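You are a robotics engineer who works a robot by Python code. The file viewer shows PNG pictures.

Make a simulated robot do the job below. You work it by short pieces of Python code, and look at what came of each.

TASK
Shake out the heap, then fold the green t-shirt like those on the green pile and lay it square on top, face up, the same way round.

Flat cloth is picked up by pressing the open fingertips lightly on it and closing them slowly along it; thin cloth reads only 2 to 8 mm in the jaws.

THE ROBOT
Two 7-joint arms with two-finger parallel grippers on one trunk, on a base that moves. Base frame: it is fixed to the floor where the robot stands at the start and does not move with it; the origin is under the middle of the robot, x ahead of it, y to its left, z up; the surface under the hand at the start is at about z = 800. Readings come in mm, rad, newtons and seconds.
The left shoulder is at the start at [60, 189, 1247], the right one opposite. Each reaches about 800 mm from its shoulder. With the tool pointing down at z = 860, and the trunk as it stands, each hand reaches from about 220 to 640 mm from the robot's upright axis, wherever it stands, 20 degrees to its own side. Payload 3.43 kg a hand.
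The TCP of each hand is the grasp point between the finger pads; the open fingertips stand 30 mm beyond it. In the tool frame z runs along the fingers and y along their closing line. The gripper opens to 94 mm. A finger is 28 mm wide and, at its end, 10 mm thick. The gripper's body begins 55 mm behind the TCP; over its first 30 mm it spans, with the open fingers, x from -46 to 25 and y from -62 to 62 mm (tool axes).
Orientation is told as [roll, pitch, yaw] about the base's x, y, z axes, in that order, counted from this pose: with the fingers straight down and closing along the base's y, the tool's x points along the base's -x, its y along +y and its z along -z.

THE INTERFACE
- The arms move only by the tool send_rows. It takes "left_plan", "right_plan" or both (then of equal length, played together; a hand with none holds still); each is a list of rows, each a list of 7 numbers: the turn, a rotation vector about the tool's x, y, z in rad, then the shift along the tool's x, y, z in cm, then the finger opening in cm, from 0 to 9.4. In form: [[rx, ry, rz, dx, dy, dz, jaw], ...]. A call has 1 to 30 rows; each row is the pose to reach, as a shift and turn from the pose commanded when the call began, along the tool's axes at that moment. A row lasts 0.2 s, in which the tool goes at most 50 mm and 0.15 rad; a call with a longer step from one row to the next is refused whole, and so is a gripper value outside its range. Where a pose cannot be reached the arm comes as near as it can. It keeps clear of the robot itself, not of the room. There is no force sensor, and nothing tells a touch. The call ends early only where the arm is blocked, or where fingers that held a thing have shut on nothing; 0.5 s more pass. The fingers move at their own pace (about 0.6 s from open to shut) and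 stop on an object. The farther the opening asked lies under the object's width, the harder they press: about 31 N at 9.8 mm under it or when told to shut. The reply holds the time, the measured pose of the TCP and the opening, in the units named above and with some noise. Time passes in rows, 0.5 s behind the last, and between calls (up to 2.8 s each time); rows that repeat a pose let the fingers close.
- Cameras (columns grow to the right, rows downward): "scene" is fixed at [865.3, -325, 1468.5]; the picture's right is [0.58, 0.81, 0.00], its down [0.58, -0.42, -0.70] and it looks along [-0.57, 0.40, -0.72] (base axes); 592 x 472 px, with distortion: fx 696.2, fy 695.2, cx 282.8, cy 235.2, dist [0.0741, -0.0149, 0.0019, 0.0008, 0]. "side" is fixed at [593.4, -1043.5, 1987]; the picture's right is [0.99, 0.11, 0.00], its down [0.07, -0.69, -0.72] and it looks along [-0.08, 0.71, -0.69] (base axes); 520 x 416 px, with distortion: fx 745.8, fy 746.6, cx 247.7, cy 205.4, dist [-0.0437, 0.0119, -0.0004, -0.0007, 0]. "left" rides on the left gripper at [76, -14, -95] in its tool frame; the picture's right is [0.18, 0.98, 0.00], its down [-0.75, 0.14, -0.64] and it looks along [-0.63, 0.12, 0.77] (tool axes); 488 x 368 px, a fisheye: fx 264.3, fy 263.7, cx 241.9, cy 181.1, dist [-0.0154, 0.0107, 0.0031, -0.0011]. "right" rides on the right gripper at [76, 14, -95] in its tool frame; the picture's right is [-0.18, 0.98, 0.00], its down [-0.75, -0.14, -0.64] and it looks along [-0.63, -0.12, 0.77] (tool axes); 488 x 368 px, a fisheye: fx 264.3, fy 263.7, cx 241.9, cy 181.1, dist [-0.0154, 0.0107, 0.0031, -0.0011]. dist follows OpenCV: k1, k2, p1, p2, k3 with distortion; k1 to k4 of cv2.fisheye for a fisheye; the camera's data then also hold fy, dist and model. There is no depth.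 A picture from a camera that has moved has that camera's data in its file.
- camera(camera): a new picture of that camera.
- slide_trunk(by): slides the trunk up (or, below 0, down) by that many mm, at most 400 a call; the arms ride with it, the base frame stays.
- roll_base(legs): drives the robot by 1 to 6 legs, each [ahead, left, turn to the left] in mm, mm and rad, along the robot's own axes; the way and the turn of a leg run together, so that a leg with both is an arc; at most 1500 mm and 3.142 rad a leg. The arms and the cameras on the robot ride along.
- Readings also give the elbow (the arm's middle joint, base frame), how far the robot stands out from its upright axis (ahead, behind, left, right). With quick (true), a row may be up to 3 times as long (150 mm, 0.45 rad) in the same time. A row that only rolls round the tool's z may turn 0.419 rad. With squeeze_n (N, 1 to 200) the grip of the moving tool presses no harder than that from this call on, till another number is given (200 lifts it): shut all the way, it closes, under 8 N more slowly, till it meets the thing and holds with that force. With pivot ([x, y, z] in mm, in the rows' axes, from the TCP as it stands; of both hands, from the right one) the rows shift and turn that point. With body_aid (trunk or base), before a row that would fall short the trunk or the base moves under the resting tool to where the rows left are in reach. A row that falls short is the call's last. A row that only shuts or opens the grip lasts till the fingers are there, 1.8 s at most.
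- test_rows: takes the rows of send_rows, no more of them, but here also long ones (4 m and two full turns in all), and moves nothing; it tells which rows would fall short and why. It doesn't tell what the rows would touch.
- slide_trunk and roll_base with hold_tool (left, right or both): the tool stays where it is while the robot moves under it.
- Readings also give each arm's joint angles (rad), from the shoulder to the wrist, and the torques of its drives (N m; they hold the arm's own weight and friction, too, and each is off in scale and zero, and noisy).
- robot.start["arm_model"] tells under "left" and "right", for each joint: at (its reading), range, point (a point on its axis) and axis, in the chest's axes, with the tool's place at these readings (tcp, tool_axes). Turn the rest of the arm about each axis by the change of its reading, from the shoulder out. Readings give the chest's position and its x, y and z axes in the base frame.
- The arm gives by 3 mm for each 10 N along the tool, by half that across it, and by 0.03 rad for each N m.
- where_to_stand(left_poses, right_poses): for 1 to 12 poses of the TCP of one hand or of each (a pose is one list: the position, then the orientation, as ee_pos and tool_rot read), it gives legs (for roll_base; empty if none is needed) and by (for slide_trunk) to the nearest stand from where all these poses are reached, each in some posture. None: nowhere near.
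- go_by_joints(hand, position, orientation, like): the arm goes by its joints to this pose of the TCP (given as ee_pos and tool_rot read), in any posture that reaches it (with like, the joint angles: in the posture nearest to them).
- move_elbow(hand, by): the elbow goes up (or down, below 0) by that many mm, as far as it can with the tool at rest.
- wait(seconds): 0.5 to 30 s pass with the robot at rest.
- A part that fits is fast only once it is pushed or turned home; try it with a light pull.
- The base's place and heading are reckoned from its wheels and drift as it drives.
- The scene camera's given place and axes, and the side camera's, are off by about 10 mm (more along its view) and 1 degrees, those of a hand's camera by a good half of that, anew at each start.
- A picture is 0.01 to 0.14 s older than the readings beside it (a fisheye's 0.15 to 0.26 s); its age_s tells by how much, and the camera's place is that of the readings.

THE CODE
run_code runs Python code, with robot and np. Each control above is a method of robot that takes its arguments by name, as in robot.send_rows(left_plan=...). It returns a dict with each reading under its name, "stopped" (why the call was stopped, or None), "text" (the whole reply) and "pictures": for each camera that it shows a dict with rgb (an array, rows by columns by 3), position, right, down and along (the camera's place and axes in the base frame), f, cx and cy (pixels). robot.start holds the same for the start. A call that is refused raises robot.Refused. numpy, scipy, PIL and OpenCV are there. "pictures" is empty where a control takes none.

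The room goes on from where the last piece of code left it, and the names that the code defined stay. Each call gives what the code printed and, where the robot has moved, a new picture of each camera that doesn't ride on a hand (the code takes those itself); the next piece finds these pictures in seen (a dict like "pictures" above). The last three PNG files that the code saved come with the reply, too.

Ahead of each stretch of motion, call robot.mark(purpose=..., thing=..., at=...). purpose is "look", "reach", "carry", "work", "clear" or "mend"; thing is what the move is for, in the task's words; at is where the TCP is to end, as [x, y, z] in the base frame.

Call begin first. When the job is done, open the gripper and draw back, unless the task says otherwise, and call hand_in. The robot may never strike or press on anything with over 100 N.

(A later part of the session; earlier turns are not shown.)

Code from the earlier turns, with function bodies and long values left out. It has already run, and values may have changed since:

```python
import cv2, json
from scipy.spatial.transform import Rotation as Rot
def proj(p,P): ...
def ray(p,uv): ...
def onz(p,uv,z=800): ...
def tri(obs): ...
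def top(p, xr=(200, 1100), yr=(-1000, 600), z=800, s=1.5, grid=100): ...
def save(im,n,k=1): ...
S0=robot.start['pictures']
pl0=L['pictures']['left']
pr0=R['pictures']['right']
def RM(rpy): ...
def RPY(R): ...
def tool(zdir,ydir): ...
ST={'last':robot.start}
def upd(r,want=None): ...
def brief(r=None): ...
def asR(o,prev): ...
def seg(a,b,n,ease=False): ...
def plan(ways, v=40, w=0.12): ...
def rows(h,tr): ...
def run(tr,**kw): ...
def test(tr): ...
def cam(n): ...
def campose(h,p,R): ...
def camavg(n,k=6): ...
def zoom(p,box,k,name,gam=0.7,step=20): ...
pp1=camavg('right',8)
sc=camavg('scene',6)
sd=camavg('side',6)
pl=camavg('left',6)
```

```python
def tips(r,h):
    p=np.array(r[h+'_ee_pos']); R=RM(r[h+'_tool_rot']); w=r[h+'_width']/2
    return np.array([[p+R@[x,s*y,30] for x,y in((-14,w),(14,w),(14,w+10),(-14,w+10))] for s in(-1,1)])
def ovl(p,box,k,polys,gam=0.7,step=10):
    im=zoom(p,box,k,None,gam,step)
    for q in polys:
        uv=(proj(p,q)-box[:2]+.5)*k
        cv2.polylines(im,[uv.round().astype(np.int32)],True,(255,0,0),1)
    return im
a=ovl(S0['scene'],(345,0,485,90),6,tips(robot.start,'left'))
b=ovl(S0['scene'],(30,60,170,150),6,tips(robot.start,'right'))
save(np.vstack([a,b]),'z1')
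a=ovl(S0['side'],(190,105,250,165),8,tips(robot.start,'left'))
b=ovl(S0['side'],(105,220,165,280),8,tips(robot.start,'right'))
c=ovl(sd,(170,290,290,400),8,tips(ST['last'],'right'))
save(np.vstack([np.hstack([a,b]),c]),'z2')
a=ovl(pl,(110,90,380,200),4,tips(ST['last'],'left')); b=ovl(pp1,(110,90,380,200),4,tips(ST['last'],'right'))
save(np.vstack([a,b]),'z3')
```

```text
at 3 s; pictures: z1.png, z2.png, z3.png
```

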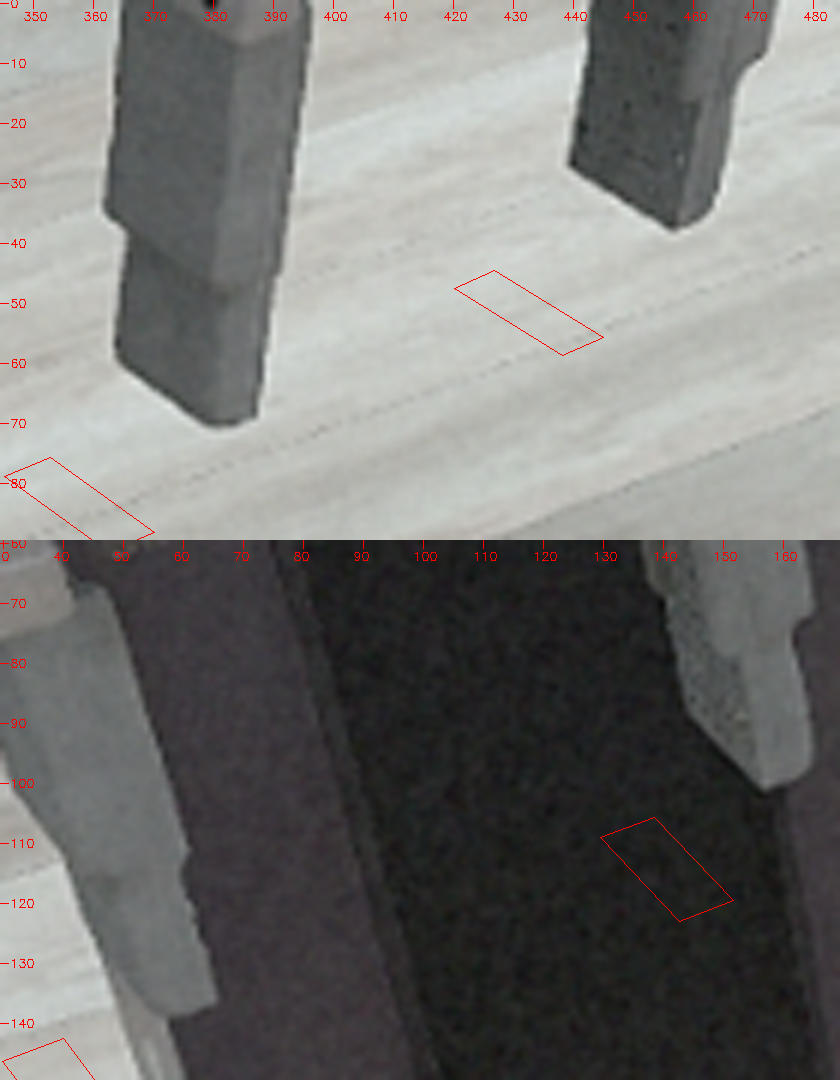

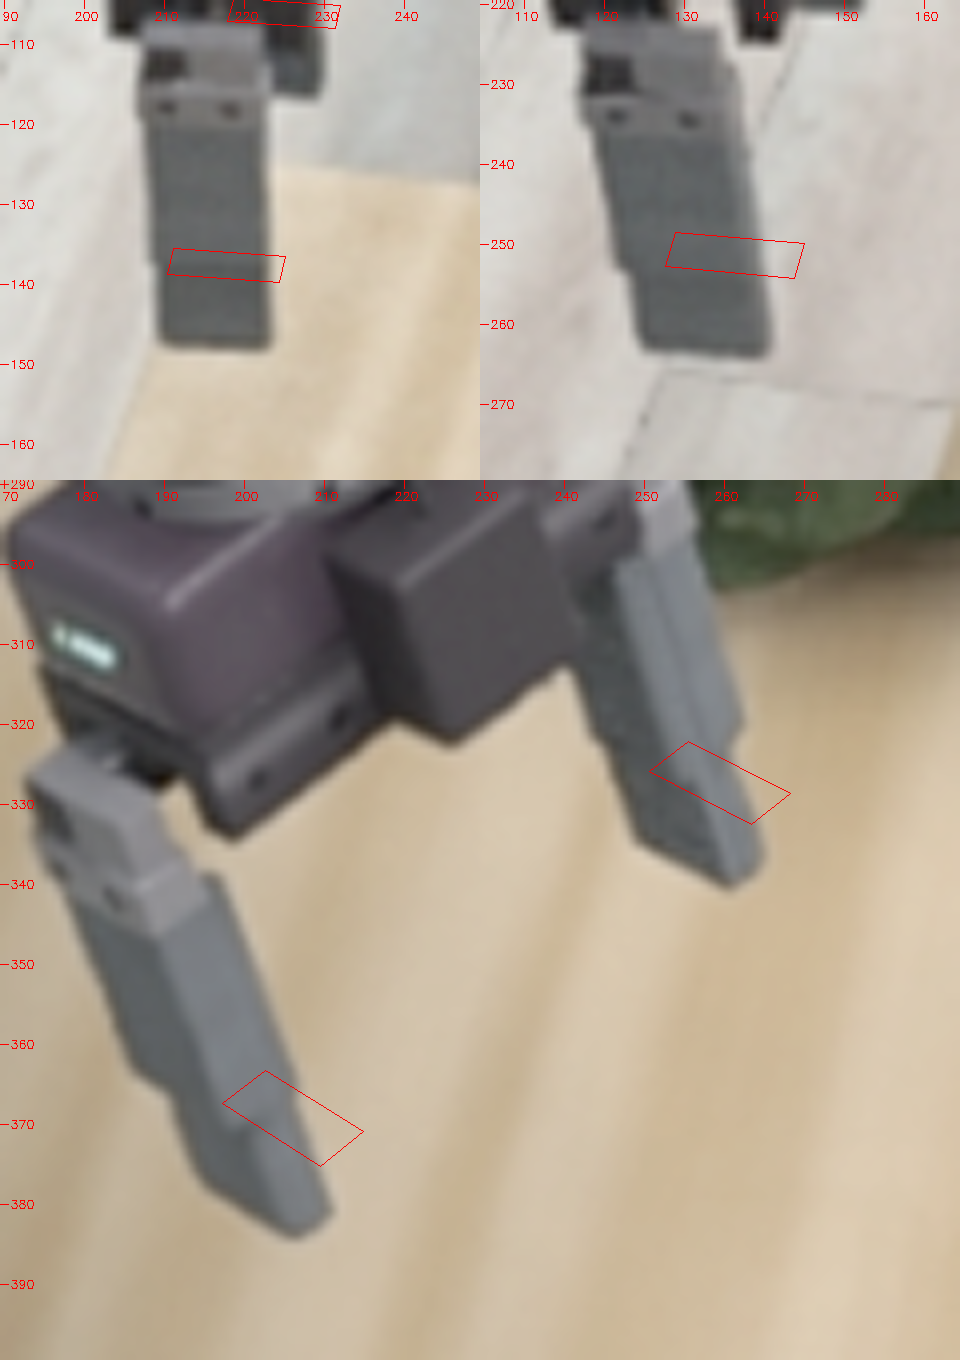

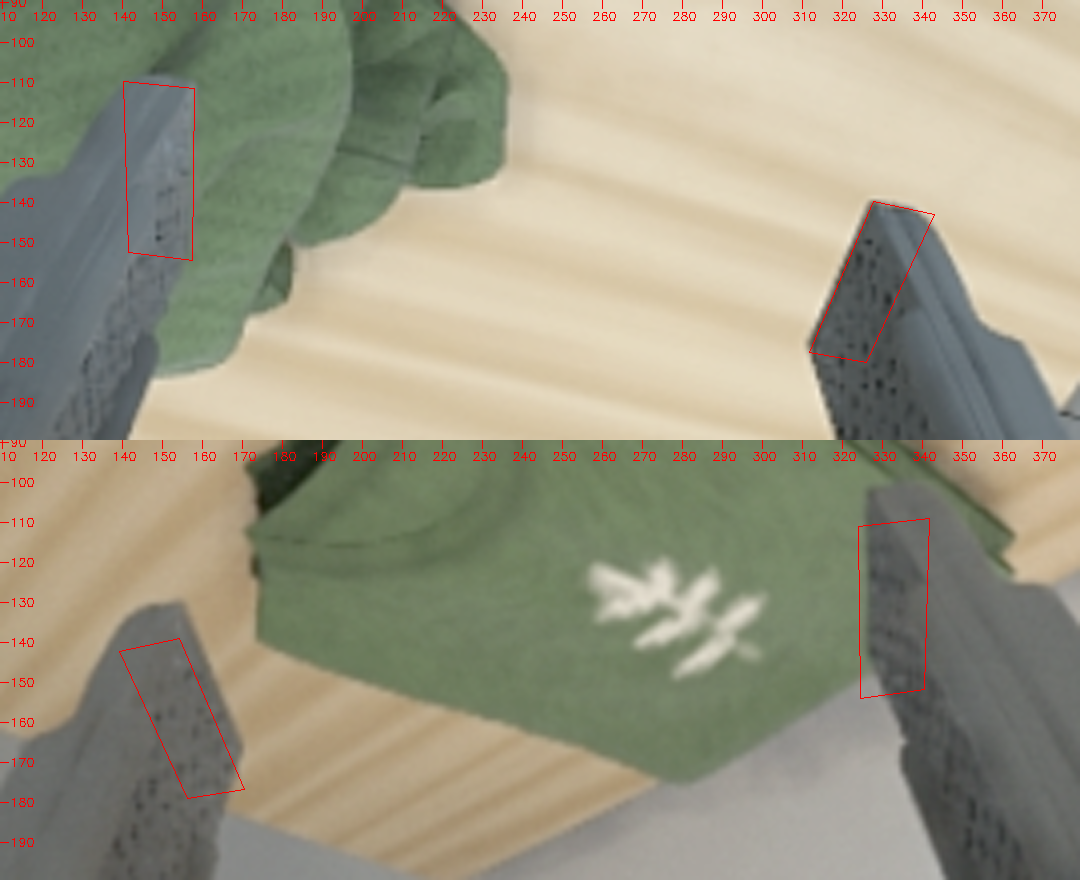

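```python
from scipy.optimize import least_squares
CAL={n:np.zeros(6) for n in('scene','side','left','right')}
def cor(p,n,c=None):
    c=CAL[n] if c is None else c
    raw=p.get('raw',p); M=np.array([raw['right'],raw['down'],raw['along']],float).T
    U,_,Vt=np.linalg.svd(M); M=U@Vt
    M2=M@Rot.from_rotvec(c[:3]).as_matrix(); q=dict(p); q['raw']=raw; q['name']=n
    q['position']=np.array(raw['position'])+M@c[3:]; q['right'],q['down'],q['along']=M2.T
    return q
r0=robot.start; r1=ST['last']
OBS=[]  # (name, picture, 3D point, uv, sigma)
def addtip(n,p,r,h,items,s=1.5):
    T=tips(r,h)
    for si,k,uv in items: OBS.append((n,p,T[si][k],np.array(uv,float),s))
addtip('scene',S0['scene'],r0,'left',[(1,1,(439,27)),(1,0,(456.5,38)),(0,2,(363.5,59.5)),(0,3,(380,71.5)),(0,0,(387.5,69))],4)
addtip('scene',S0['scene'],r0,'right',[(1,1,(144,88)),(1,0,(157,101.5)),(0,0,(66,136))],4)
addtip('side',S0['side'],r0,'left',[(0,2,(209.3,147.8)),(0,3,(223.3,148.3))],2)
addtip('side',S0['side'],r0,'right',[(0,2,(124.7,263.3)),(0,3,(140.7,264.3))],2)
addtip('side',sd,r1,'right',[(0,2,(195,378)),(0,3,(206,384.7)),(0,0,(211,381.5)),(1,1,(249.3,335.3)),(1,0,(260.7,340.7))],3)
addtip('left',pl,r1,'left',[(0,1,(158,109.5)),(1,1,(327.5,140)),(1,0,(312,176))],1)
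addtip('right',pp1,r1,'right',[(0,1,(155.5,130)),(0,0,(170.5,167.5)),(1,1,(326.5,101.5)),(1,0,(326.5,144))],1)
def edgepts(p,guess):
    # refine rough points to the wood's border
    im=cv2.GaussianBlur(p['rgb'].astype(np.float32),(0,0),0.8); f=(im[...,0]-im[...,2])/(im.sum(-1)+1); out=[]
    for (u,v),(du,dv) in guess:
        t=np.linspace(-7,7,57); s=cv2.remap(f,(u+du*t).astype(np.float32)[None],(v+dv*t).astype(np.float32)[None],cv2.INTER_LINEAR)[0]
        g=np.abs(s[4:]-s[:-4]); i=g.argmax()+2; out.append((u+du*t[i],v+dv*t[i]))
    return np.array(out)
V=(0,1);H=(1,0)
EDG=[('scene',sc,'near',edgepts(sc,[((20,316),V),((250,219),V),((400,158),V),((520,110),V)])),
('scene',sc,'left',edgepts(sc,[((555,111),V),((585,131),V)])),
('side',S0['side'],'near',edgepts(S0['side'],[((203,165),H),((172,252),H),((145,325),H),((118,400),H)])),
('side',S0['side'],'left',edgepts(S0['side'],[((240,127),V),((350,140),V),((490,154),V)])),
('side',S0['side'],'far',edgepts(S0['side'],[((507,175),H),((514,230),H)])),
('left',pl,'near',edgepts(pl,[((310,6),V),((370,32),V),((430,69),V)])),
('left',pl,'left',edgepts(pl,[((436,98),H),((410,135),H),((382,175),H)])),
('left',pl,'far',edgepts(pl,[((20,230),V),((40,238),V)])),
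('right',pr0,'near',edgepts(pr0,[((20,87),V),((100,55),V),((200,36),V),((320,30),V),((450,43),V)])),
('right',pr0,'right',edgepts(pr0,[((15,233),H),((50,268),H)])),
('right',pp1,'near',edgepts(pp1,[((35,15),H),((23,65),H),((16,110),H)])),
('right',pp1,'right',edgepts(pp1,[((35,132),V),((100,160),V),((190,190),V)])),
('right',pp1,'far',edgepts(pp1,[((240,194),V),((400,110),V),((470,74),V)])),
]
SH=[[('right',pp1,(170.5,112.5)),('right',pr0,(52,221.5))],[('right',pp1,(173.5,140)),('right',pr0,(45.5,236))],[('right',pp1,(170.5,96)),('right',pr0,(57.5,208.5))],
    [('right',pp1,(363,122.5)),('left',pl,(5.5,223))],[('scene',sc,(541,101)),('left',pl,(444,81))]]
names=list(CAL)
def res(x):
    C={n:x[6*i:6*i+6] for i,n in enumerate(names)}; th,near,far,lf,rt,z=x[24:30]; out=[]
    for n in names:
        k=1 if n in('scene','side') else 0.6
        out+=list(C[n][:3]/(0.015*k))+list(C[n][3:]/(np.array([7,7,12])*k))
    for n,p,P,uv,s in OBS: out+=list((proj(cor(p,n,C[n]),P)-uv)/s)
    ex=np.array([np.cos(th),np.sin(th),0]); ey=np.array([-np.sin(th),np.cos(th),0])
    for n,p,e,uv in EDG:
        q=cor(p,n,C[n]); X=onz(q,uv,z).reshape(-1,3); d={'near':X@ex-near,'far':X@ex-far,'left':X@ey-lf,'right':X@ey-rt}[e]
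        dist=np.linalg.norm(X-q['position'],axis=1); out+=list(d/(2+1.0*dist/q['f']))
    for g in SH:
        ob=[(cor(p,n,C[n]),uv) for n,p,uv in g]; A=np.zeros((3,3)); b=np.zeros(3)
        for q,uv in ob:
            v=ray(q,uv)[0]; Q=np.eye(3)-np.outer(v,v); A+=Q; b+=Q@q['position']
        X=np.linalg.solve(A,b)
        for q,uv in ob: out+=list((proj(q,X)-uv)/1.5)
    out.append((z-ZT[0])/ZT[1])
    return np.array(out)
ZT=[800,5]
def fit():
    global XF
    s=least_squares(res,XF,loss='soft_l1',x_scale=np.r_[np.tile([.01]*3+[5]*3,4),.01,5,5,5,5,5]); XF=s.x
    for i,n in enumerate(names): CAL[n]=XF[6*i:6*i+6]; print(n,np.degrees(CAL[n][:3]).round(2),CAL[n][3:].round(1))
    print('table',XF[24:].round(3),'cost',s.cost,len(s.fun)); return s
XF=np.r_[np.zeros(24),-0.08,300,1020,510,-920,800]
s=fit(); print(s.fun[24:].round(1))
```

```text
scene [-1.34 -0.8  -0.34] [-5.1  2.5  4. ]
side [ 0.63 -0.23  0.4 ] [ 8.6 -0.8  6. ]
left [-0.2   0.24 -0.36] [-0.5  0.2  0.1]
right [-1.73  0.08  0.01] [-1.1  0.9  1. ]
table [-8.400000e-02  3.056380e+02  1.041329e+03  5.398370e+02 -9.559900e+02
  7.978440e+02] cost 13.733209906392435 132
[-0.2 -0.1  0.  -0.  -0.4 -0.3 -0.1 -0.1 -0.1 -0.3  0.   0.1  0.1  0.3
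  0.2  0.4 -0.5 -0.2 -0.4 -0.   0.3 -0.4  0.4 -0.2 -0.  -0.1  0.4  0.3
  0.5 -0.1 -0.2  0.1  0.2  0.5  0.2  0.1  0.3 -1.  -0.6  0.7 -0.4 -0.6
  0.9  0.1 -0.3 -0.2  0.   0.7  0.2 -0.1 -0.2 -0.1 -0.1  0.  -0.   0.2
  0.4 -0.5 -0.8  1.2  0.1 -0.1  0.3 -2.6  0.4  0.9  0.1 -0.1 -0.   0.1
 -0.  -0.4 -0.1  0.2  0.3 -1.  -0.5  0.1  0.7  0.4 -0.2  0.1  0.   0.1
 -0.9  0.1  0.1  0.2 -0.1 -0.2 -0.   0.2 -0.1 -0.1 -0.   0.1 -0.  -0.1
 -0.  -0.2 -0.3 -0.   0.3 -0.1  0.1  0.1  0.1 -0.4]
at 3 s; pictures: none, as the robot has not moved
```

```python
def cam(n): return cor(robot.camera(camera=n)['pictures'][n],n)
def camavg(n,k=4):
    ps=[robot.camera(camera=n)['pictures'][n] for _ in range(k)]; p=dict(ps[-1]); p['rgb']=np.mean([q['rgb'].astype(float) for q in ps],0).round().astype(np.uint8)
    for key in('position','right','down','along'): p[key]=np.mean([q[key] for q in ps],0)
    return cor(p,n)
P1=cor(pp1,'right'); PR0=cor(pr0,'right'); PL=cor(pl,'left'); SC=cor(sc,'scene'); SD=cor(sd,'side')
for g in SH: print(tri([(cor(p,n),uv) for n,p,uv in g]))
for z in (830,840):
    print(z,onz(P1,[(170.5,112.5),(208,56.5),(173.5,140),(254,44.5),(281,175),(363,122.5)],z).round())
print(onz(P1,[(170.5,96),(209.5,43),(252,31),(363,113)],801).round())
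print('heap',tri([(SC,(331,360)),(SD,(288,283)),(PL,(68,157))]))
print('heap',tri([(SC,(400,229)),(SD,(256,215)),(PL,(195,80))]))
print('heap',tri([(SC,(365,249)),(SD,(254,234)),(PL,(160,94))]))
print('heap',tri([(SC,(405,443)),(SD,(336,294))]))
for h,o in (('left',(1400,)),):
    for P,o in (((520,60,1500),(0,-1.2,0)),((520,60,1650),(0,-1.5,0)),((450,100,1750),(0,-1.6,0)),((500,60,1400),(0,-0.6,0))):
        test(plan([dict(left=(P,o,None))]))
```

```text
(array([ 573.9, -695.3,  835.1]), [0.7, 0.7])
(array([ 613.5, -754.1,  848.4]), [0.6, 0.6])
(array([ 565.5, -688.9,  798.3]), [0.3, 0.3])
(array([ 893.9, -461.6,  853.2]), [1.2, 1.2])
(array([356. , 500.7, 805.8]), [0.2, 0.2])
830 [[ 576. -701.  830.]
 [ 562. -550.  830.]
 [ 623. -777.  830.]
 [ 605. -488.  830.]
 [ 944. -749.  830.]
 [ 928. -470.  830.]]
840 [[ 572. -691.  840.]
 [ 558. -544.  840.]
 [ 618. -765.  840.]
 [ 600. -484.  840.]
 [ 930. -738.  840.]
 [ 914. -466.  840.]]
[[ 564. -687.  801.]
 [ 558. -542.  801.]
 [ 598. -481.  801.]
 [ 935. -462.  801.]]
heap (array([578. , -94.2, 893.3]), [11.7, 7.6, 6.2])
heap (array([471.9, 100.9, 861.7]), [4.2, 20.0, 23.6])
heap (array([481.2,  48.1, 865.8]), [3.6, 10.5, 7.7])
heap (array([667.2, -52.9, 817.7]), [1.7, 1.7])
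11 rows: every row is in reach
15 rows: every row is in reach
17 rows: every row is in reach
9 rows: every row is in reach
at 3 s; pictures: scene, side
```

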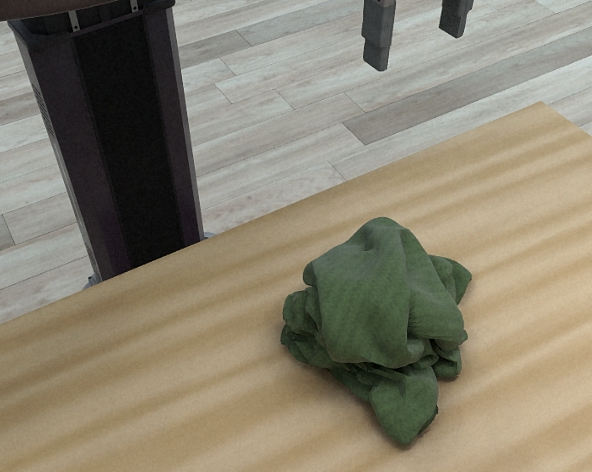

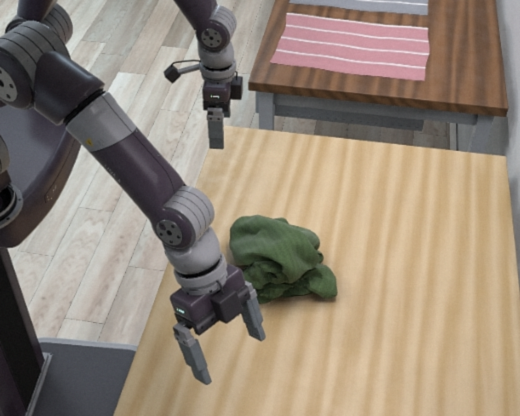

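```python
RR=(0,-0.95,1.0)
tr=plan([dict(left=((535,20,970),(0,0,0),7.0),right=((420,-330,1080),(0,-0.7,0.3),None)),dict(left=((540,10,885),None,None),right=((400,-260,1050),RR,None),v=25)])
test(tr)
print(robot.where_to_stand(right_poses=[[500,0,950,0,-1.2,1.2],[500,0,950,0,-1.57,1.4]])['text'])
```

```text
16 rows: right hand would fall short: row 16 (row 16: joint 6, 7 at its end (1 is at the shoulder); short by 3.0 mm and 0.035 rad; another posture of the arm reaches the last pose; with body_aid the robot looks for a place from which the rows are in reach)
legs: []
by: -100.0
at 3 s; pictures: scene, side
```

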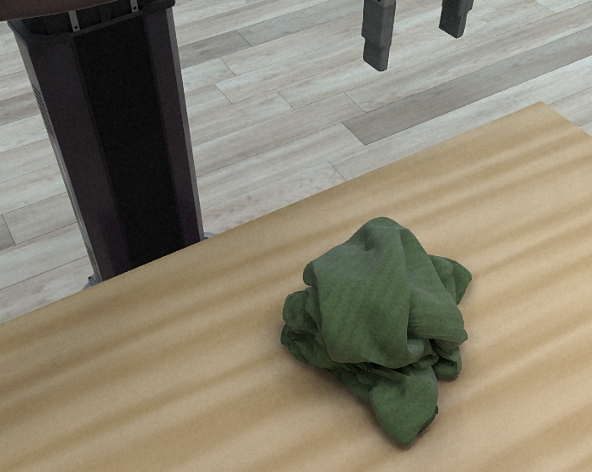

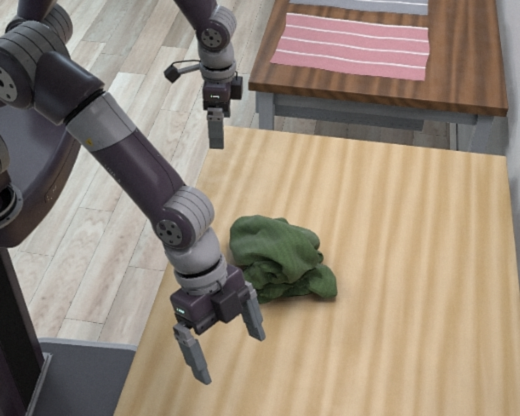

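```python
AM=robot.start['arm_model']
def fk(h,q,chest=None):
    m=AM[h]; R=np.eye(3); t=np.zeros(3); pts=[]
    for i in range(7):
        a=np.array(m['axis'][i]); a/=np.linalg.norm(a); c=np.array(m['point'][i]); pts.append(R@c+t)
        Ri=Rot.from_rotvec(a*(q[i]-m['at'][i])).as_matrix(); t=t+R@(c-Ri@c); R=R@Ri
    ch=np.array(ST['last']['chest position'] if chest is None else chest); A=np.array(ST['last']['chest axes']).T
    return ch+A@(R@m['tcp']+t),A@R@np.array(m['tool_axes']).T,ch+np.array(pts)@A.T
def ik(h,P,R,q0=None,chest=None):
    q0=np.array(ST['last'][h+'_joint angles'] if q0 is None else q0,float); lo,hi=np.array(AM[h]['range']).T
    def f(q):
        p,M,_=fk(h,q,chest); return np.r_[(p-P)/10,Rot.from_matrix(M.T@R).as_rotvec()*30,(q-q0)*0.1]
    s=least_squares(f,np.clip(q0,lo+.031,hi-.031),bounds=(lo+.03,hi-.03)); return s.x.round(2),round(np.linalg.norm(s.fun[:3])*10,1),round(np.linalg.norm(s.fun[3:6])/30,3)
print(fk('right',ST['last']['right_joint angles'])[0])
RR=(0,-1.05,0.9)
tr=plan([dict(left=((520,35,990),(0,0,0),7.0),right=((450,-380,1110),(0,-1.15,-0.45),None)),dict(left=((540,10,885),None,None),right=((400,-280,1080),RR,None),w=0.14)])
test(tr)
q=None
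for p,R,j in tr['right'][::2]:
    q,e1,e2=ik('right',p,R,q); print(q,e1,e2)
```

```text
[ 497.87477324 -419.68088033 1132.39595025]
17 rows: right hand would fall short: row 5, 6, 7, 8, 9, 10, 11, 12, 13, 14, 15, 16, 17 (row 5: joint 2, 5 at its end (1 is at the shoulder); short by 3.0 mm and 0.035 rad; another posture of the arm reaches the last pose; with body_aid the robot looks for a place from which the rows are in reach)
[ 0.44  0.28  0.55  1.55 -0.28  0.32  0.47] 0.0 0.0
[ 0.44 -0.23  1.32  1.25 -0.65  0.13  0.78] 0.0 0.0
[ 0.44 -0.28  1.34  1.5   0.15 -0.34 -0.08] 0.0 0.0
[ 0.46 -0.28  1.43  1.62 -0.01 -0.77  0.  ] 0.0 0.0
[ 0.61 -0.24  1.37  1.68 -0.52 -0.84  0.16] 0.0 0.0
[ 0.73 -0.15  1.3   1.69 -0.95 -0.92  0.26] 0.0 0.0
[ 0.8  -0.04  1.22  1.65 -1.32 -0.99  0.32] 0.0 0.0
[ 0.81  0.07  1.14  1.58 -1.63 -1.06  0.38] 0.0 0.0
[ 0.79  0.18  1.08  1.5  -1.89 -1.13  0.43] 0.0 0.0
at 3 s; pictures: scene, side
```

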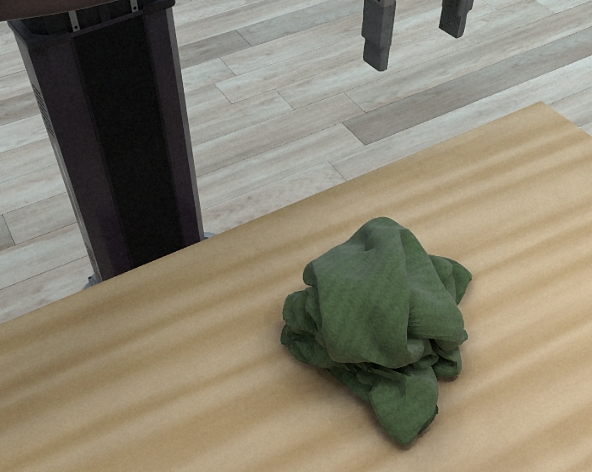

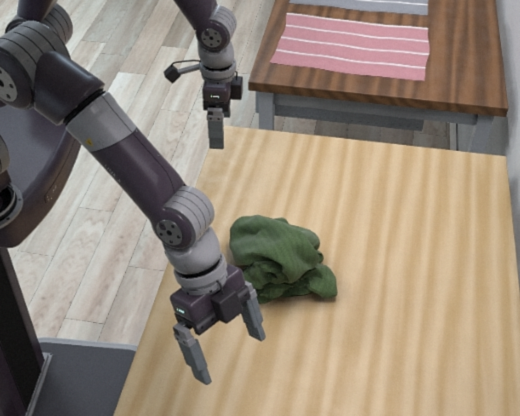

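```python
robot.mark(purpose='reach',thing='green t-shirt heap',at=[540,10,885])
tr=plan([dict(left=((530,22,965),(0,0,-0.35),7.0)),dict(left=((540,10,885),None,None),v=25),dict(left=(None,None,0.0),n=1)])
r=run(tr); brief()
save(cam('left')['rgb'],'l',2)
q=None
for z,pi in((1100,-0.1),(1300,-0.5),(1500,-0.9),(1650,-1.25),(1750,-1.5)):
    q,e1,e2=ik('left',np.array([540,10,z]),RM((0,pi,-0.35)),q); print(z,q,e1,e2)
```

```text
t 8.1 stopped None
  left [538.5, 10.2, 886.0] [0.002, 0.002, -0.351] w 11.2 q [-0.358, 1.243, 0.213, 1.009, -0.003, 0.675, 0.01]
  right [499.0, -420.4, 1131.0] [0.0, -0.347, -0.7] w 94.0 q [0.45, 0.374, 0.456, 1.457, -0.169, 0.522, 0.38]
  base [-0.1, 0.7, 0.003] chest [2.7, -1.4, 1246.3]
1100 [-0.36  0.74  0.16  1.31  0.    0.83  0.01] 0.0 0.0
1300 [-0.36  0.33  0.07  1.49 -0.    0.76  0.01] 0.0 0.0
1500 [-0.36  0.21 -0.09  1.31 -0.01  0.81  0.01] 0.0 0.0
1650 [-0.36  0.3  -0.21  0.98 -0.01  0.83  0.01] 0.0 0.0
1750 [-0.36  0.51 -0.22  0.41 -0.01  0.93  0.01] 5.5 0.012
at 8 s; pictures: scene, side, l.png
```

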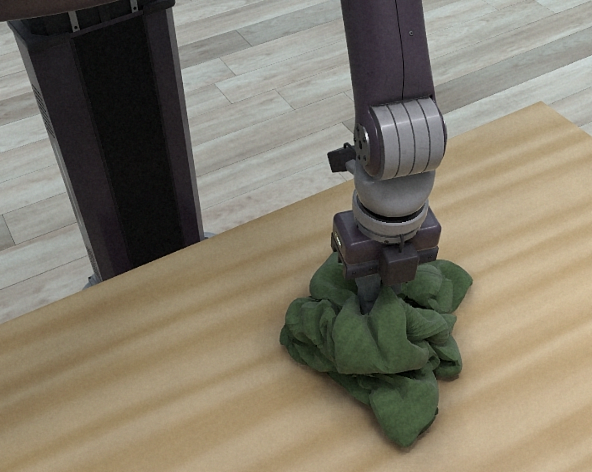

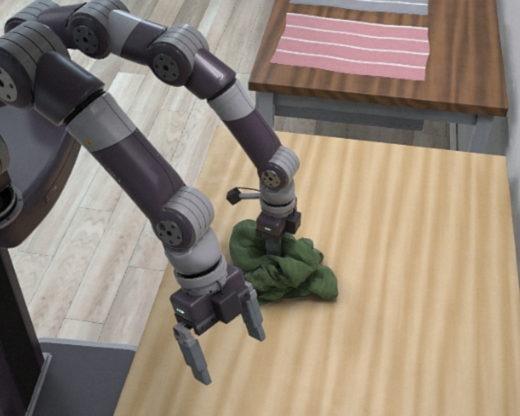

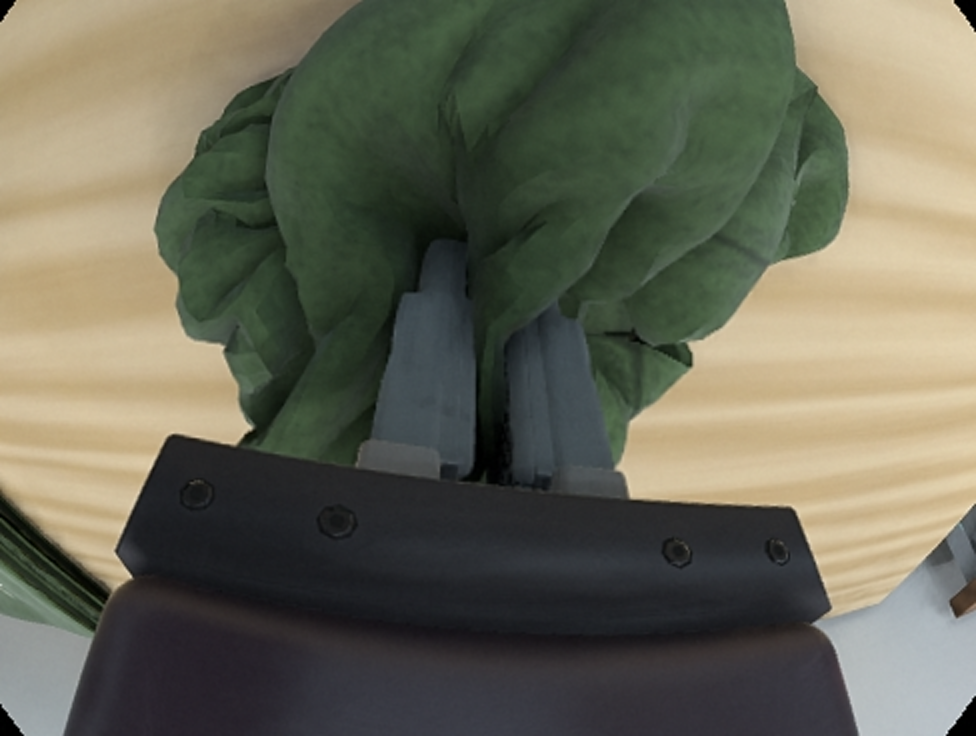

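```python
robot.mark(purpose='work',thing='shake out the green t-shirt heap',at=[560,20,1600])
tr=plan([dict(left=((545,15,1100),(0,-0.2,-0.35),None)),dict(left=((555,20,1350),(0,-0.7,-0.33),None),v=45),dict(left=((560,20,1600),(0,-1.25,-0.33),None),v=45)])
t=test(tr)
if 'every row' in t['text']:
    r=run(tr); brief()
    save(cam('left')['rgb'],'l',2)
```

```text
18 rows: every row is in reach
t 13.7 stopped None
  left [556.9, 19.6, 1600.5] [0.016, -1.252, -0.34] w 10.9 q [-0.33, 0.161, -0.051, 1.182, -0.007, 0.597, 0.002]
  right [499.1, -420.1, 1131.0] [0.0, -0.348, -0.698] w 94.0 q [0.45, 0.375, 0.454, 1.456, -0.169, 0.524, 0.38]
  base [-0.1, 0.7, 0.003] chest [2.2, -1.1, 1246.3]
at 14 s; pictures: scene, side, l.png
```

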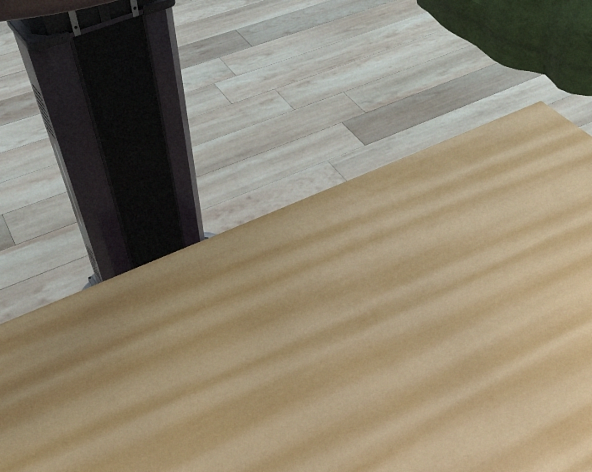

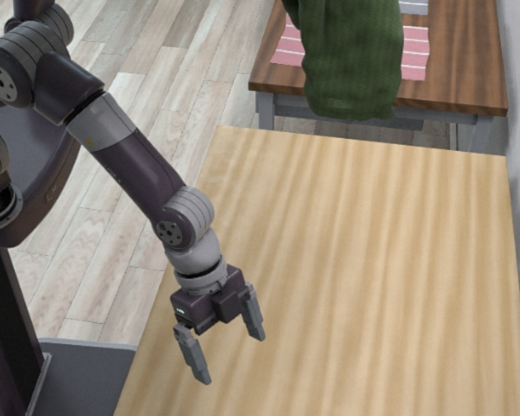

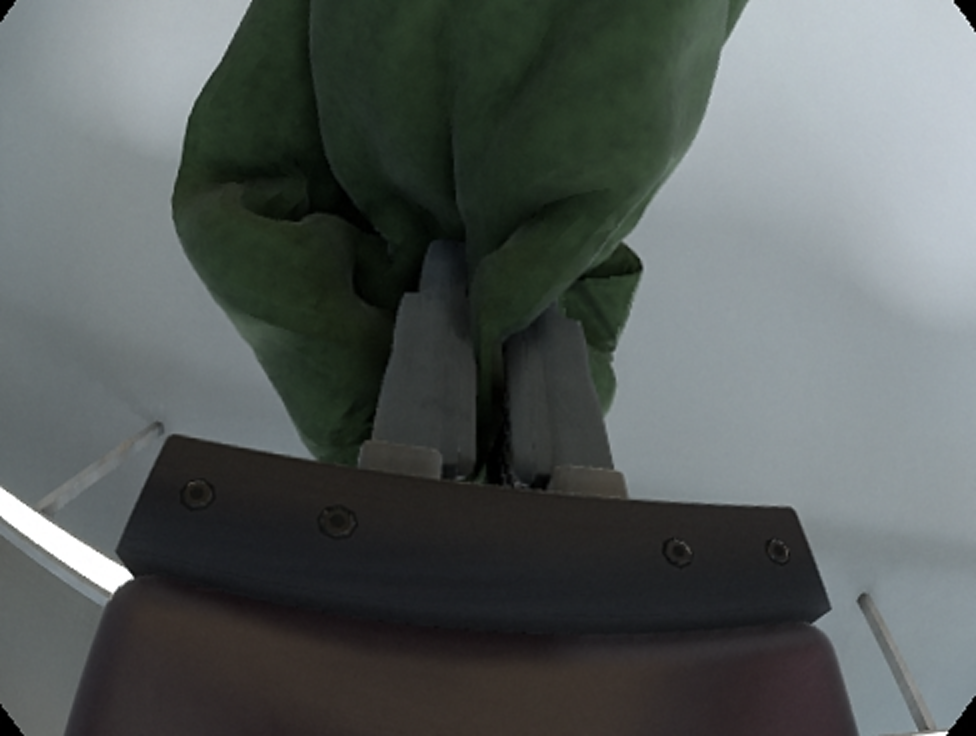

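```python
robot.mark(purpose='work',thing='shake out the green t-shirt',at=[560,20,1380])
def Wl(p,o,j=None,**k): return dict(left=(p,o,j),**k)
def Wr(p,o,j=None,**k): return dict(right=(p,o,j),**k)
ws=[]
for z,pi in ((1470,-0.95),(1340,-0.7),(1470,-0.95),(1600,-1.25),(1470,-0.95),(1340,-0.7),(1480,-1.0),(1350,-0.7),(1490,-1.0),(1350,-0.7),(1380,-0.75),(1380,-0.75)):
    ws.append(Wl((560,20,z),(0,pi,-0.33),v=148,w=0.44))
tr=plan(ws); print(len(tr['left']))
r=run(tr,quick=True); brief()
save(cam('left')['rgb'],'l',2)
```

```text
12
t 17.3 stopped None
  left [557.8, 20.1, 1380.8] [0.002, -0.745, -0.334] w 10.8 q [-0.325, 0.173, 0.157, 1.405, 0.009, 0.661, -0.014]
  right [499.2, -420.2, 1131.0] [0.0, -0.348, -0.7] w 94.0 q [0.45, 0.377, 0.454, 1.454, -0.169, 0.524, 0.38]
  base [-0.1, 0.7, 0.003] chest [2.2, -1.1, 1246.3]
at 18 s; pictures: scene, side, l.png
```

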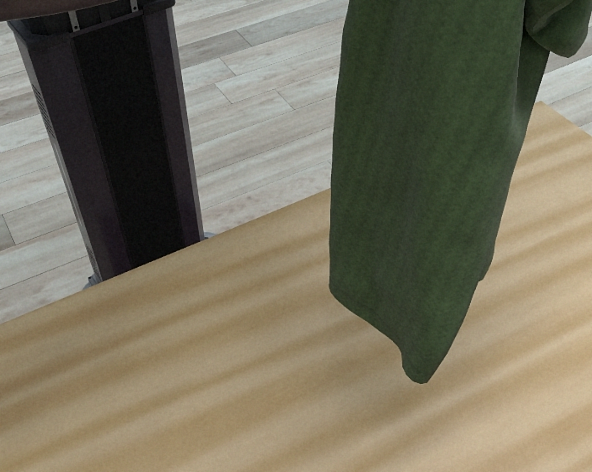

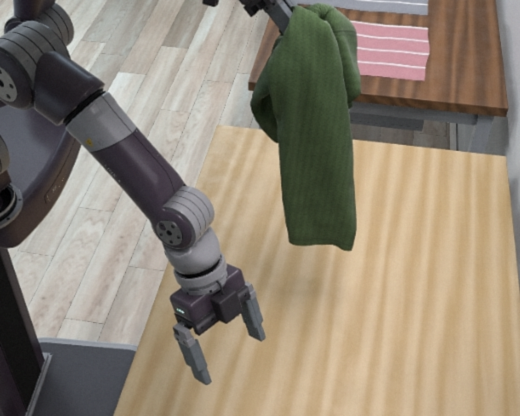

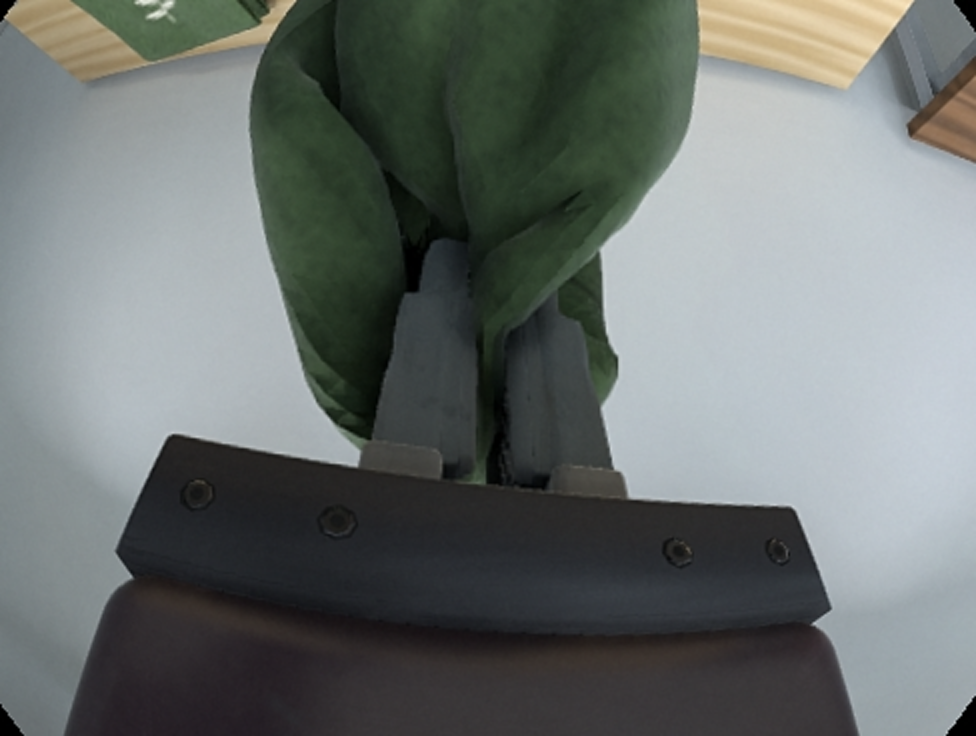

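```python
SC=camavg('scene'); SD=camavg('side')
zoom(SC,(300,0,592,400),3,'z1',0.5)
zoom(SD,(230,0,380,270),4,'z2',0.5)
print(tri([(SC,(421,383)),(SD,(349,249))]),tri([(SC,(330,292)),(SD,(290,242))]))
```

```text
(array([681.4, -72.7, 970.8]), [0.1, 0.1]) (array([572.6, -80.8, 984. ]), [2.2, 2.2])
at 22 s; pictures: z1.png, z2.png
```

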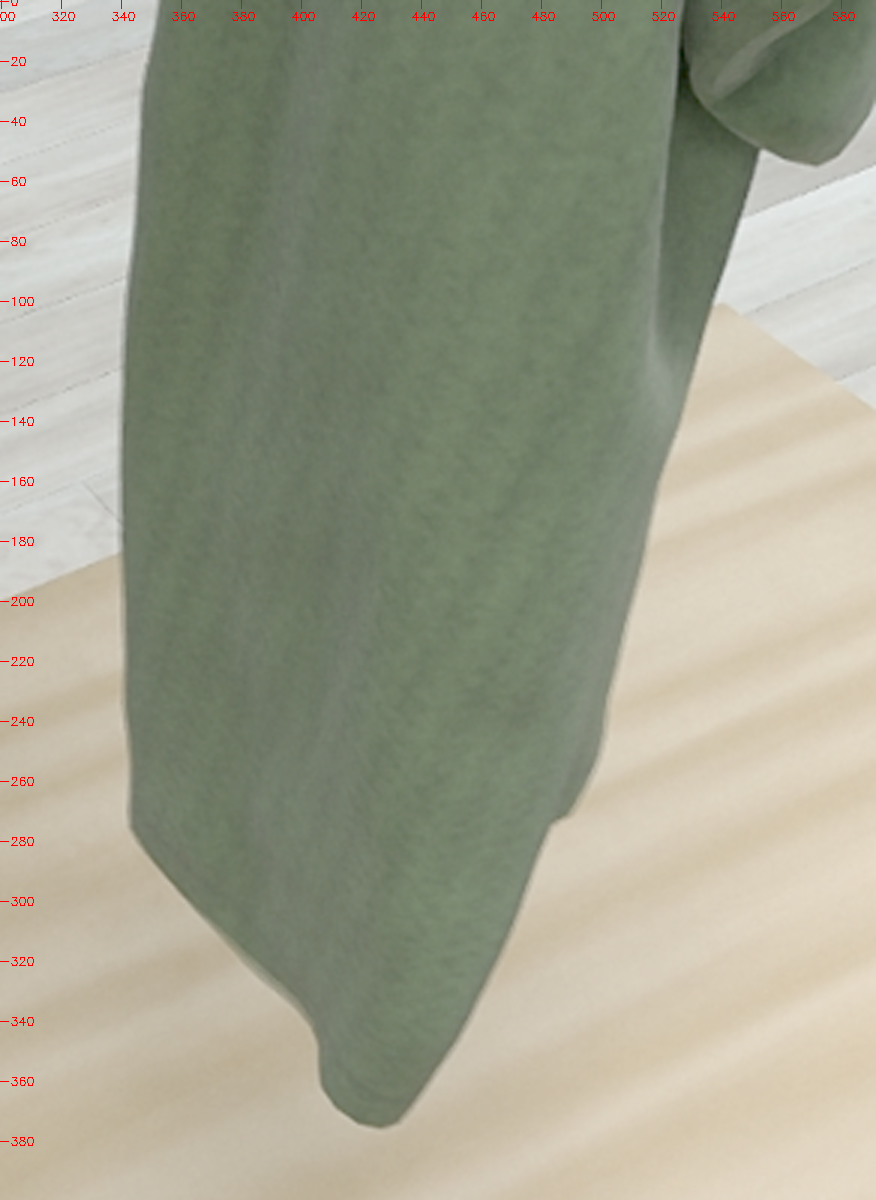

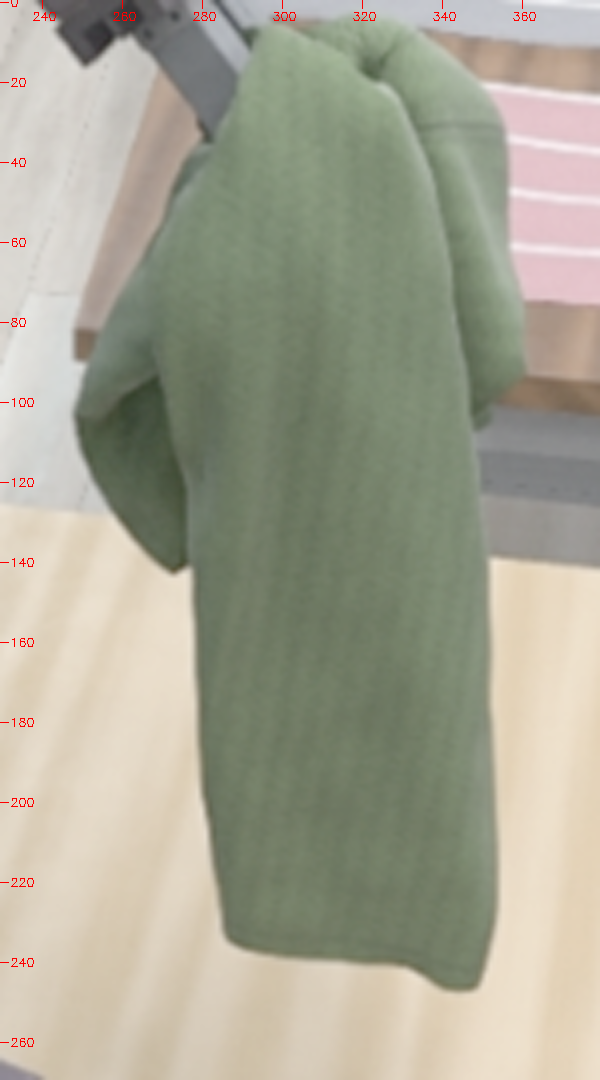

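```python
SC=cam('scene'); SD=cam('side')
print(tri([(SC,(427,375)),(SD,(345,247))]),tri([(SC,(343,275)),(SD,(286,235))]),tri([(SC,(571,54)),(SD,(350,106))]))
print(onz(SD,(273,143),1150),onz(SD,(273,143),1100))
for P,o in (((470,-190,1030),(0,-1.2,0.8)),((450,-160,1040),(0,-1.2,0.7))):
    print(ik('right',np.array(P),RM(o),[0.79,0.18,1.08,1.5,-1.5,-1.13,0.43]))
    print(proj(campose('right',P,RM(o)),np.array([[680,-60,975],[572,-60,985],[540,60,1150],[560,20,1380]])).round())
```

```text
(array([674.7, -57.9, 960. ]), [0.2, 0.2]) (array([563.2, -59.1, 981.1]), [1.0, 1.0]) (array([ 660.6,   15.8, 1230.1]), [0.5, 0.5])
[ 530.759408     3.2962893 1150.       ] [ 526.52193923   65.74919667 1100.        ]
(array([ 0.46,  0.37,  1.19,  1.36, -1.35, -1.14,  0.23]), np.float64(0.0), np.float64(0.0))
[[203.  91.]
 [261.  86.]
 [350. 194.]
 [325. 314.]]
(array([ 0.37,  0.2 ,  1.3 ,  1.51, -1.11, -1.14,  0.12]), np.float64(0.0), np.float64(0.0))
[[194.  85.]
 [241.  79.]
 [344. 193.]
 [319. 317.]]
at 23 s; pictures: none, as the robot has not moved
```

```python
def gbj(h,P,o,like=None):
    o=np.asarray(o,float); R=RM(o) if o.shape==(3,) else o
    kw={} if like is None else dict(like=[float(x) for x in like])
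    r=robot.go_by_joints(hand=h,position=[float(x) for x in P],orientation=[float(x) for x in RPY(R)],**kw)
    upd(r,{h:(np.array(P,float),R)}); return r
robot.mark(purpose='reach',thing='hem of the green t-shirt',at=[460,-180,1030])
r=gbj('right',(460,-180,1030),(0,-1.2,0.75),[0.42,0.3,1.2,1.4,-1.25,-1.14,0.2]); brief()
PRc=camavg('right',6)
save(np.rot90(zoom(PRc,(0,0,488,368),2,None,0.55),2).copy(),'r')
zoom(PRc,(150,40,400,260),4,'z1',0.5)
```

```text
t 25.0 stopped None
  left [557.9, 20.3, 1380.8] [0.002, -0.745, -0.334] w 10.8 q [-0.325, 0.204, 0.089, 1.443, 0.01, 0.658, -0.016]
  right [460.3, -179.6, 1029.9] [-0.01, -1.197, 0.754] w 94.0 q [0.433, 0.325, 1.201, 1.471, -1.23, -1.147, 0.14]
  base [-0.1, 0.7, 0.003] chest [2.1, -1.0, 1245.2]
at 26 s; pictures: scene, side, r.png, z1.png
```

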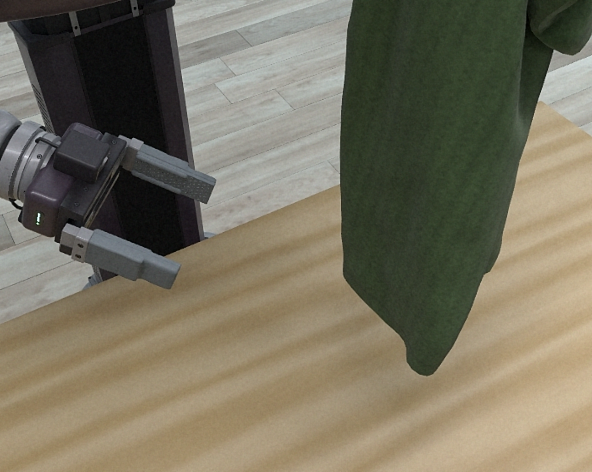

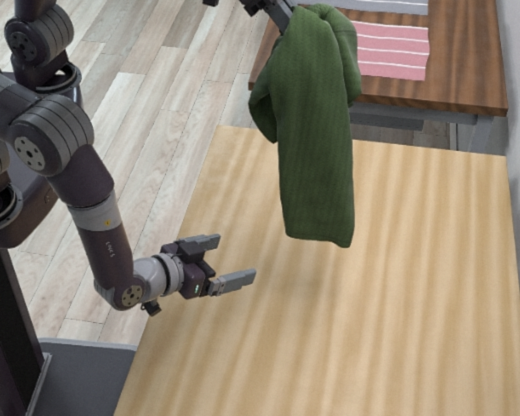

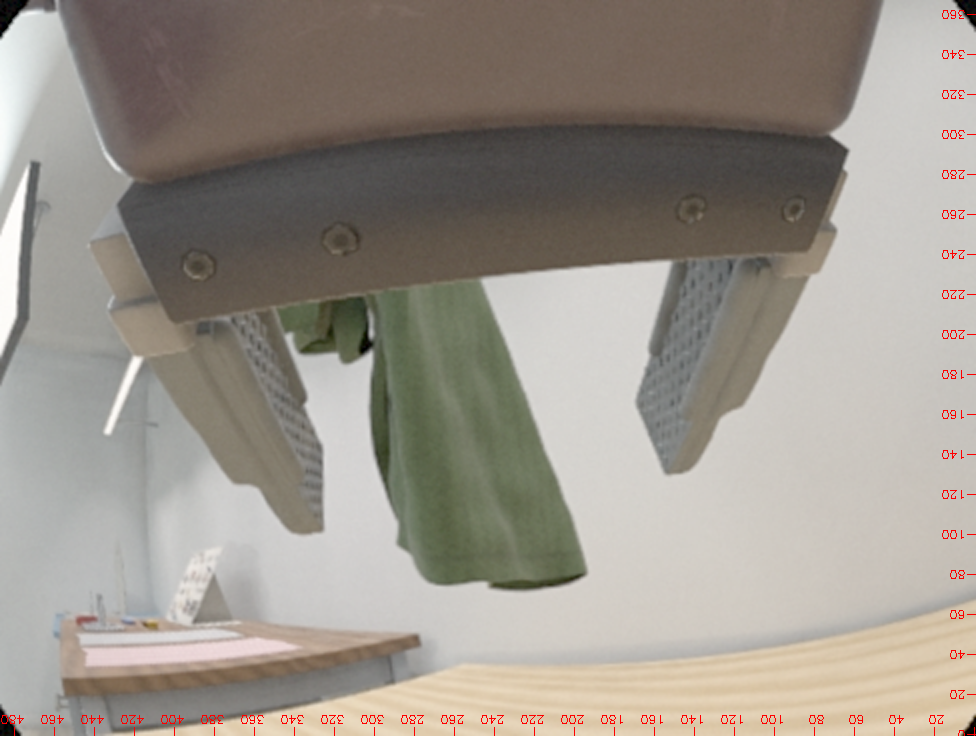

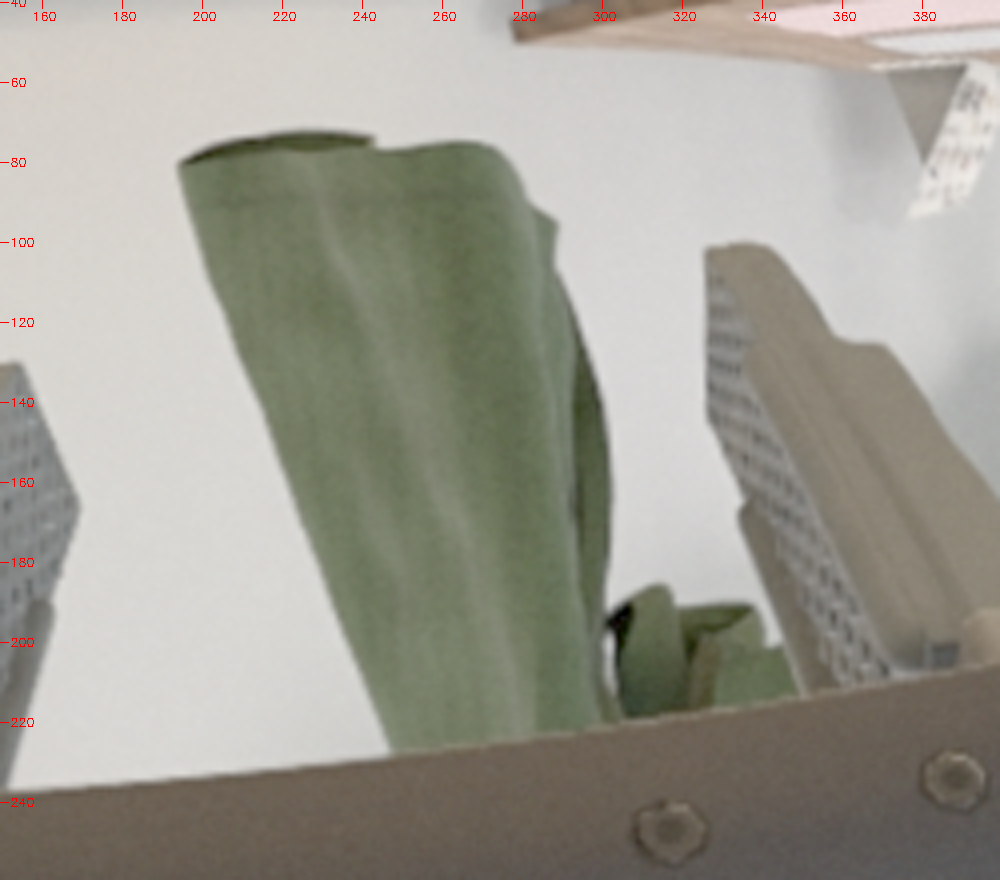

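```python
print(tri([(PRc,(313,186)),(SD,(273,143))]),tri([(PRc,(194,80)),(SD,(345,247))]))
P,o=(430,-80,1170),(0,-1.25,0.75)
print(proj(campose('right',P,RM(o)),np.array([[540,20,1130],[540,60,1250],[560,20,1350]])).round())
tr=plan([Wr(P,o,7.0)]); t=test(tr)
if 'every row' in t['text']:
    robot.mark(purpose='reach',thing='sleeve of the green t-shirt',at=list(P))
    r=run(tr); brief()
    PRd=camavg('right',6)
    save(np.rot90(zoom(PRd,(100,0,420,260),4,None,0.5),2).copy(),'r')
    PLd=camavg('left',4); save(np.rot90(zoom(PLd,(100,0,420,260),4,None,0.5),2).copy(),'l')
```

```text
(array([ 545.5,    3.7, 1134.4]), [19.3, 19.3]) (array([674.8, -72.8, 971.4]), [3.0, 3.0])
[[242.  86.]
 [284. 183.]
 [261. 259.]]
5 rows: every row is in reach
t 31.3 stopped None
  left [558.1, 20.7, 1380.4] [0.0, -0.745, -0.334] w 10.8 q [-0.323, 0.18, 0.148, 1.41, 0.01, 0.658, -0.016]
  right [430.3, -79.8, 1169.3] [0.018, -1.248, 0.728] w 70.0 q [0.099, -0.108, 0.934, 2.053, -0.934, -1.082, 0.229]
  base [-0.1, 0.7, 0.003] chest [1.6, -0.3, 1246.6]
at 34 s; pictures: scene, side, r.png, l.png
```

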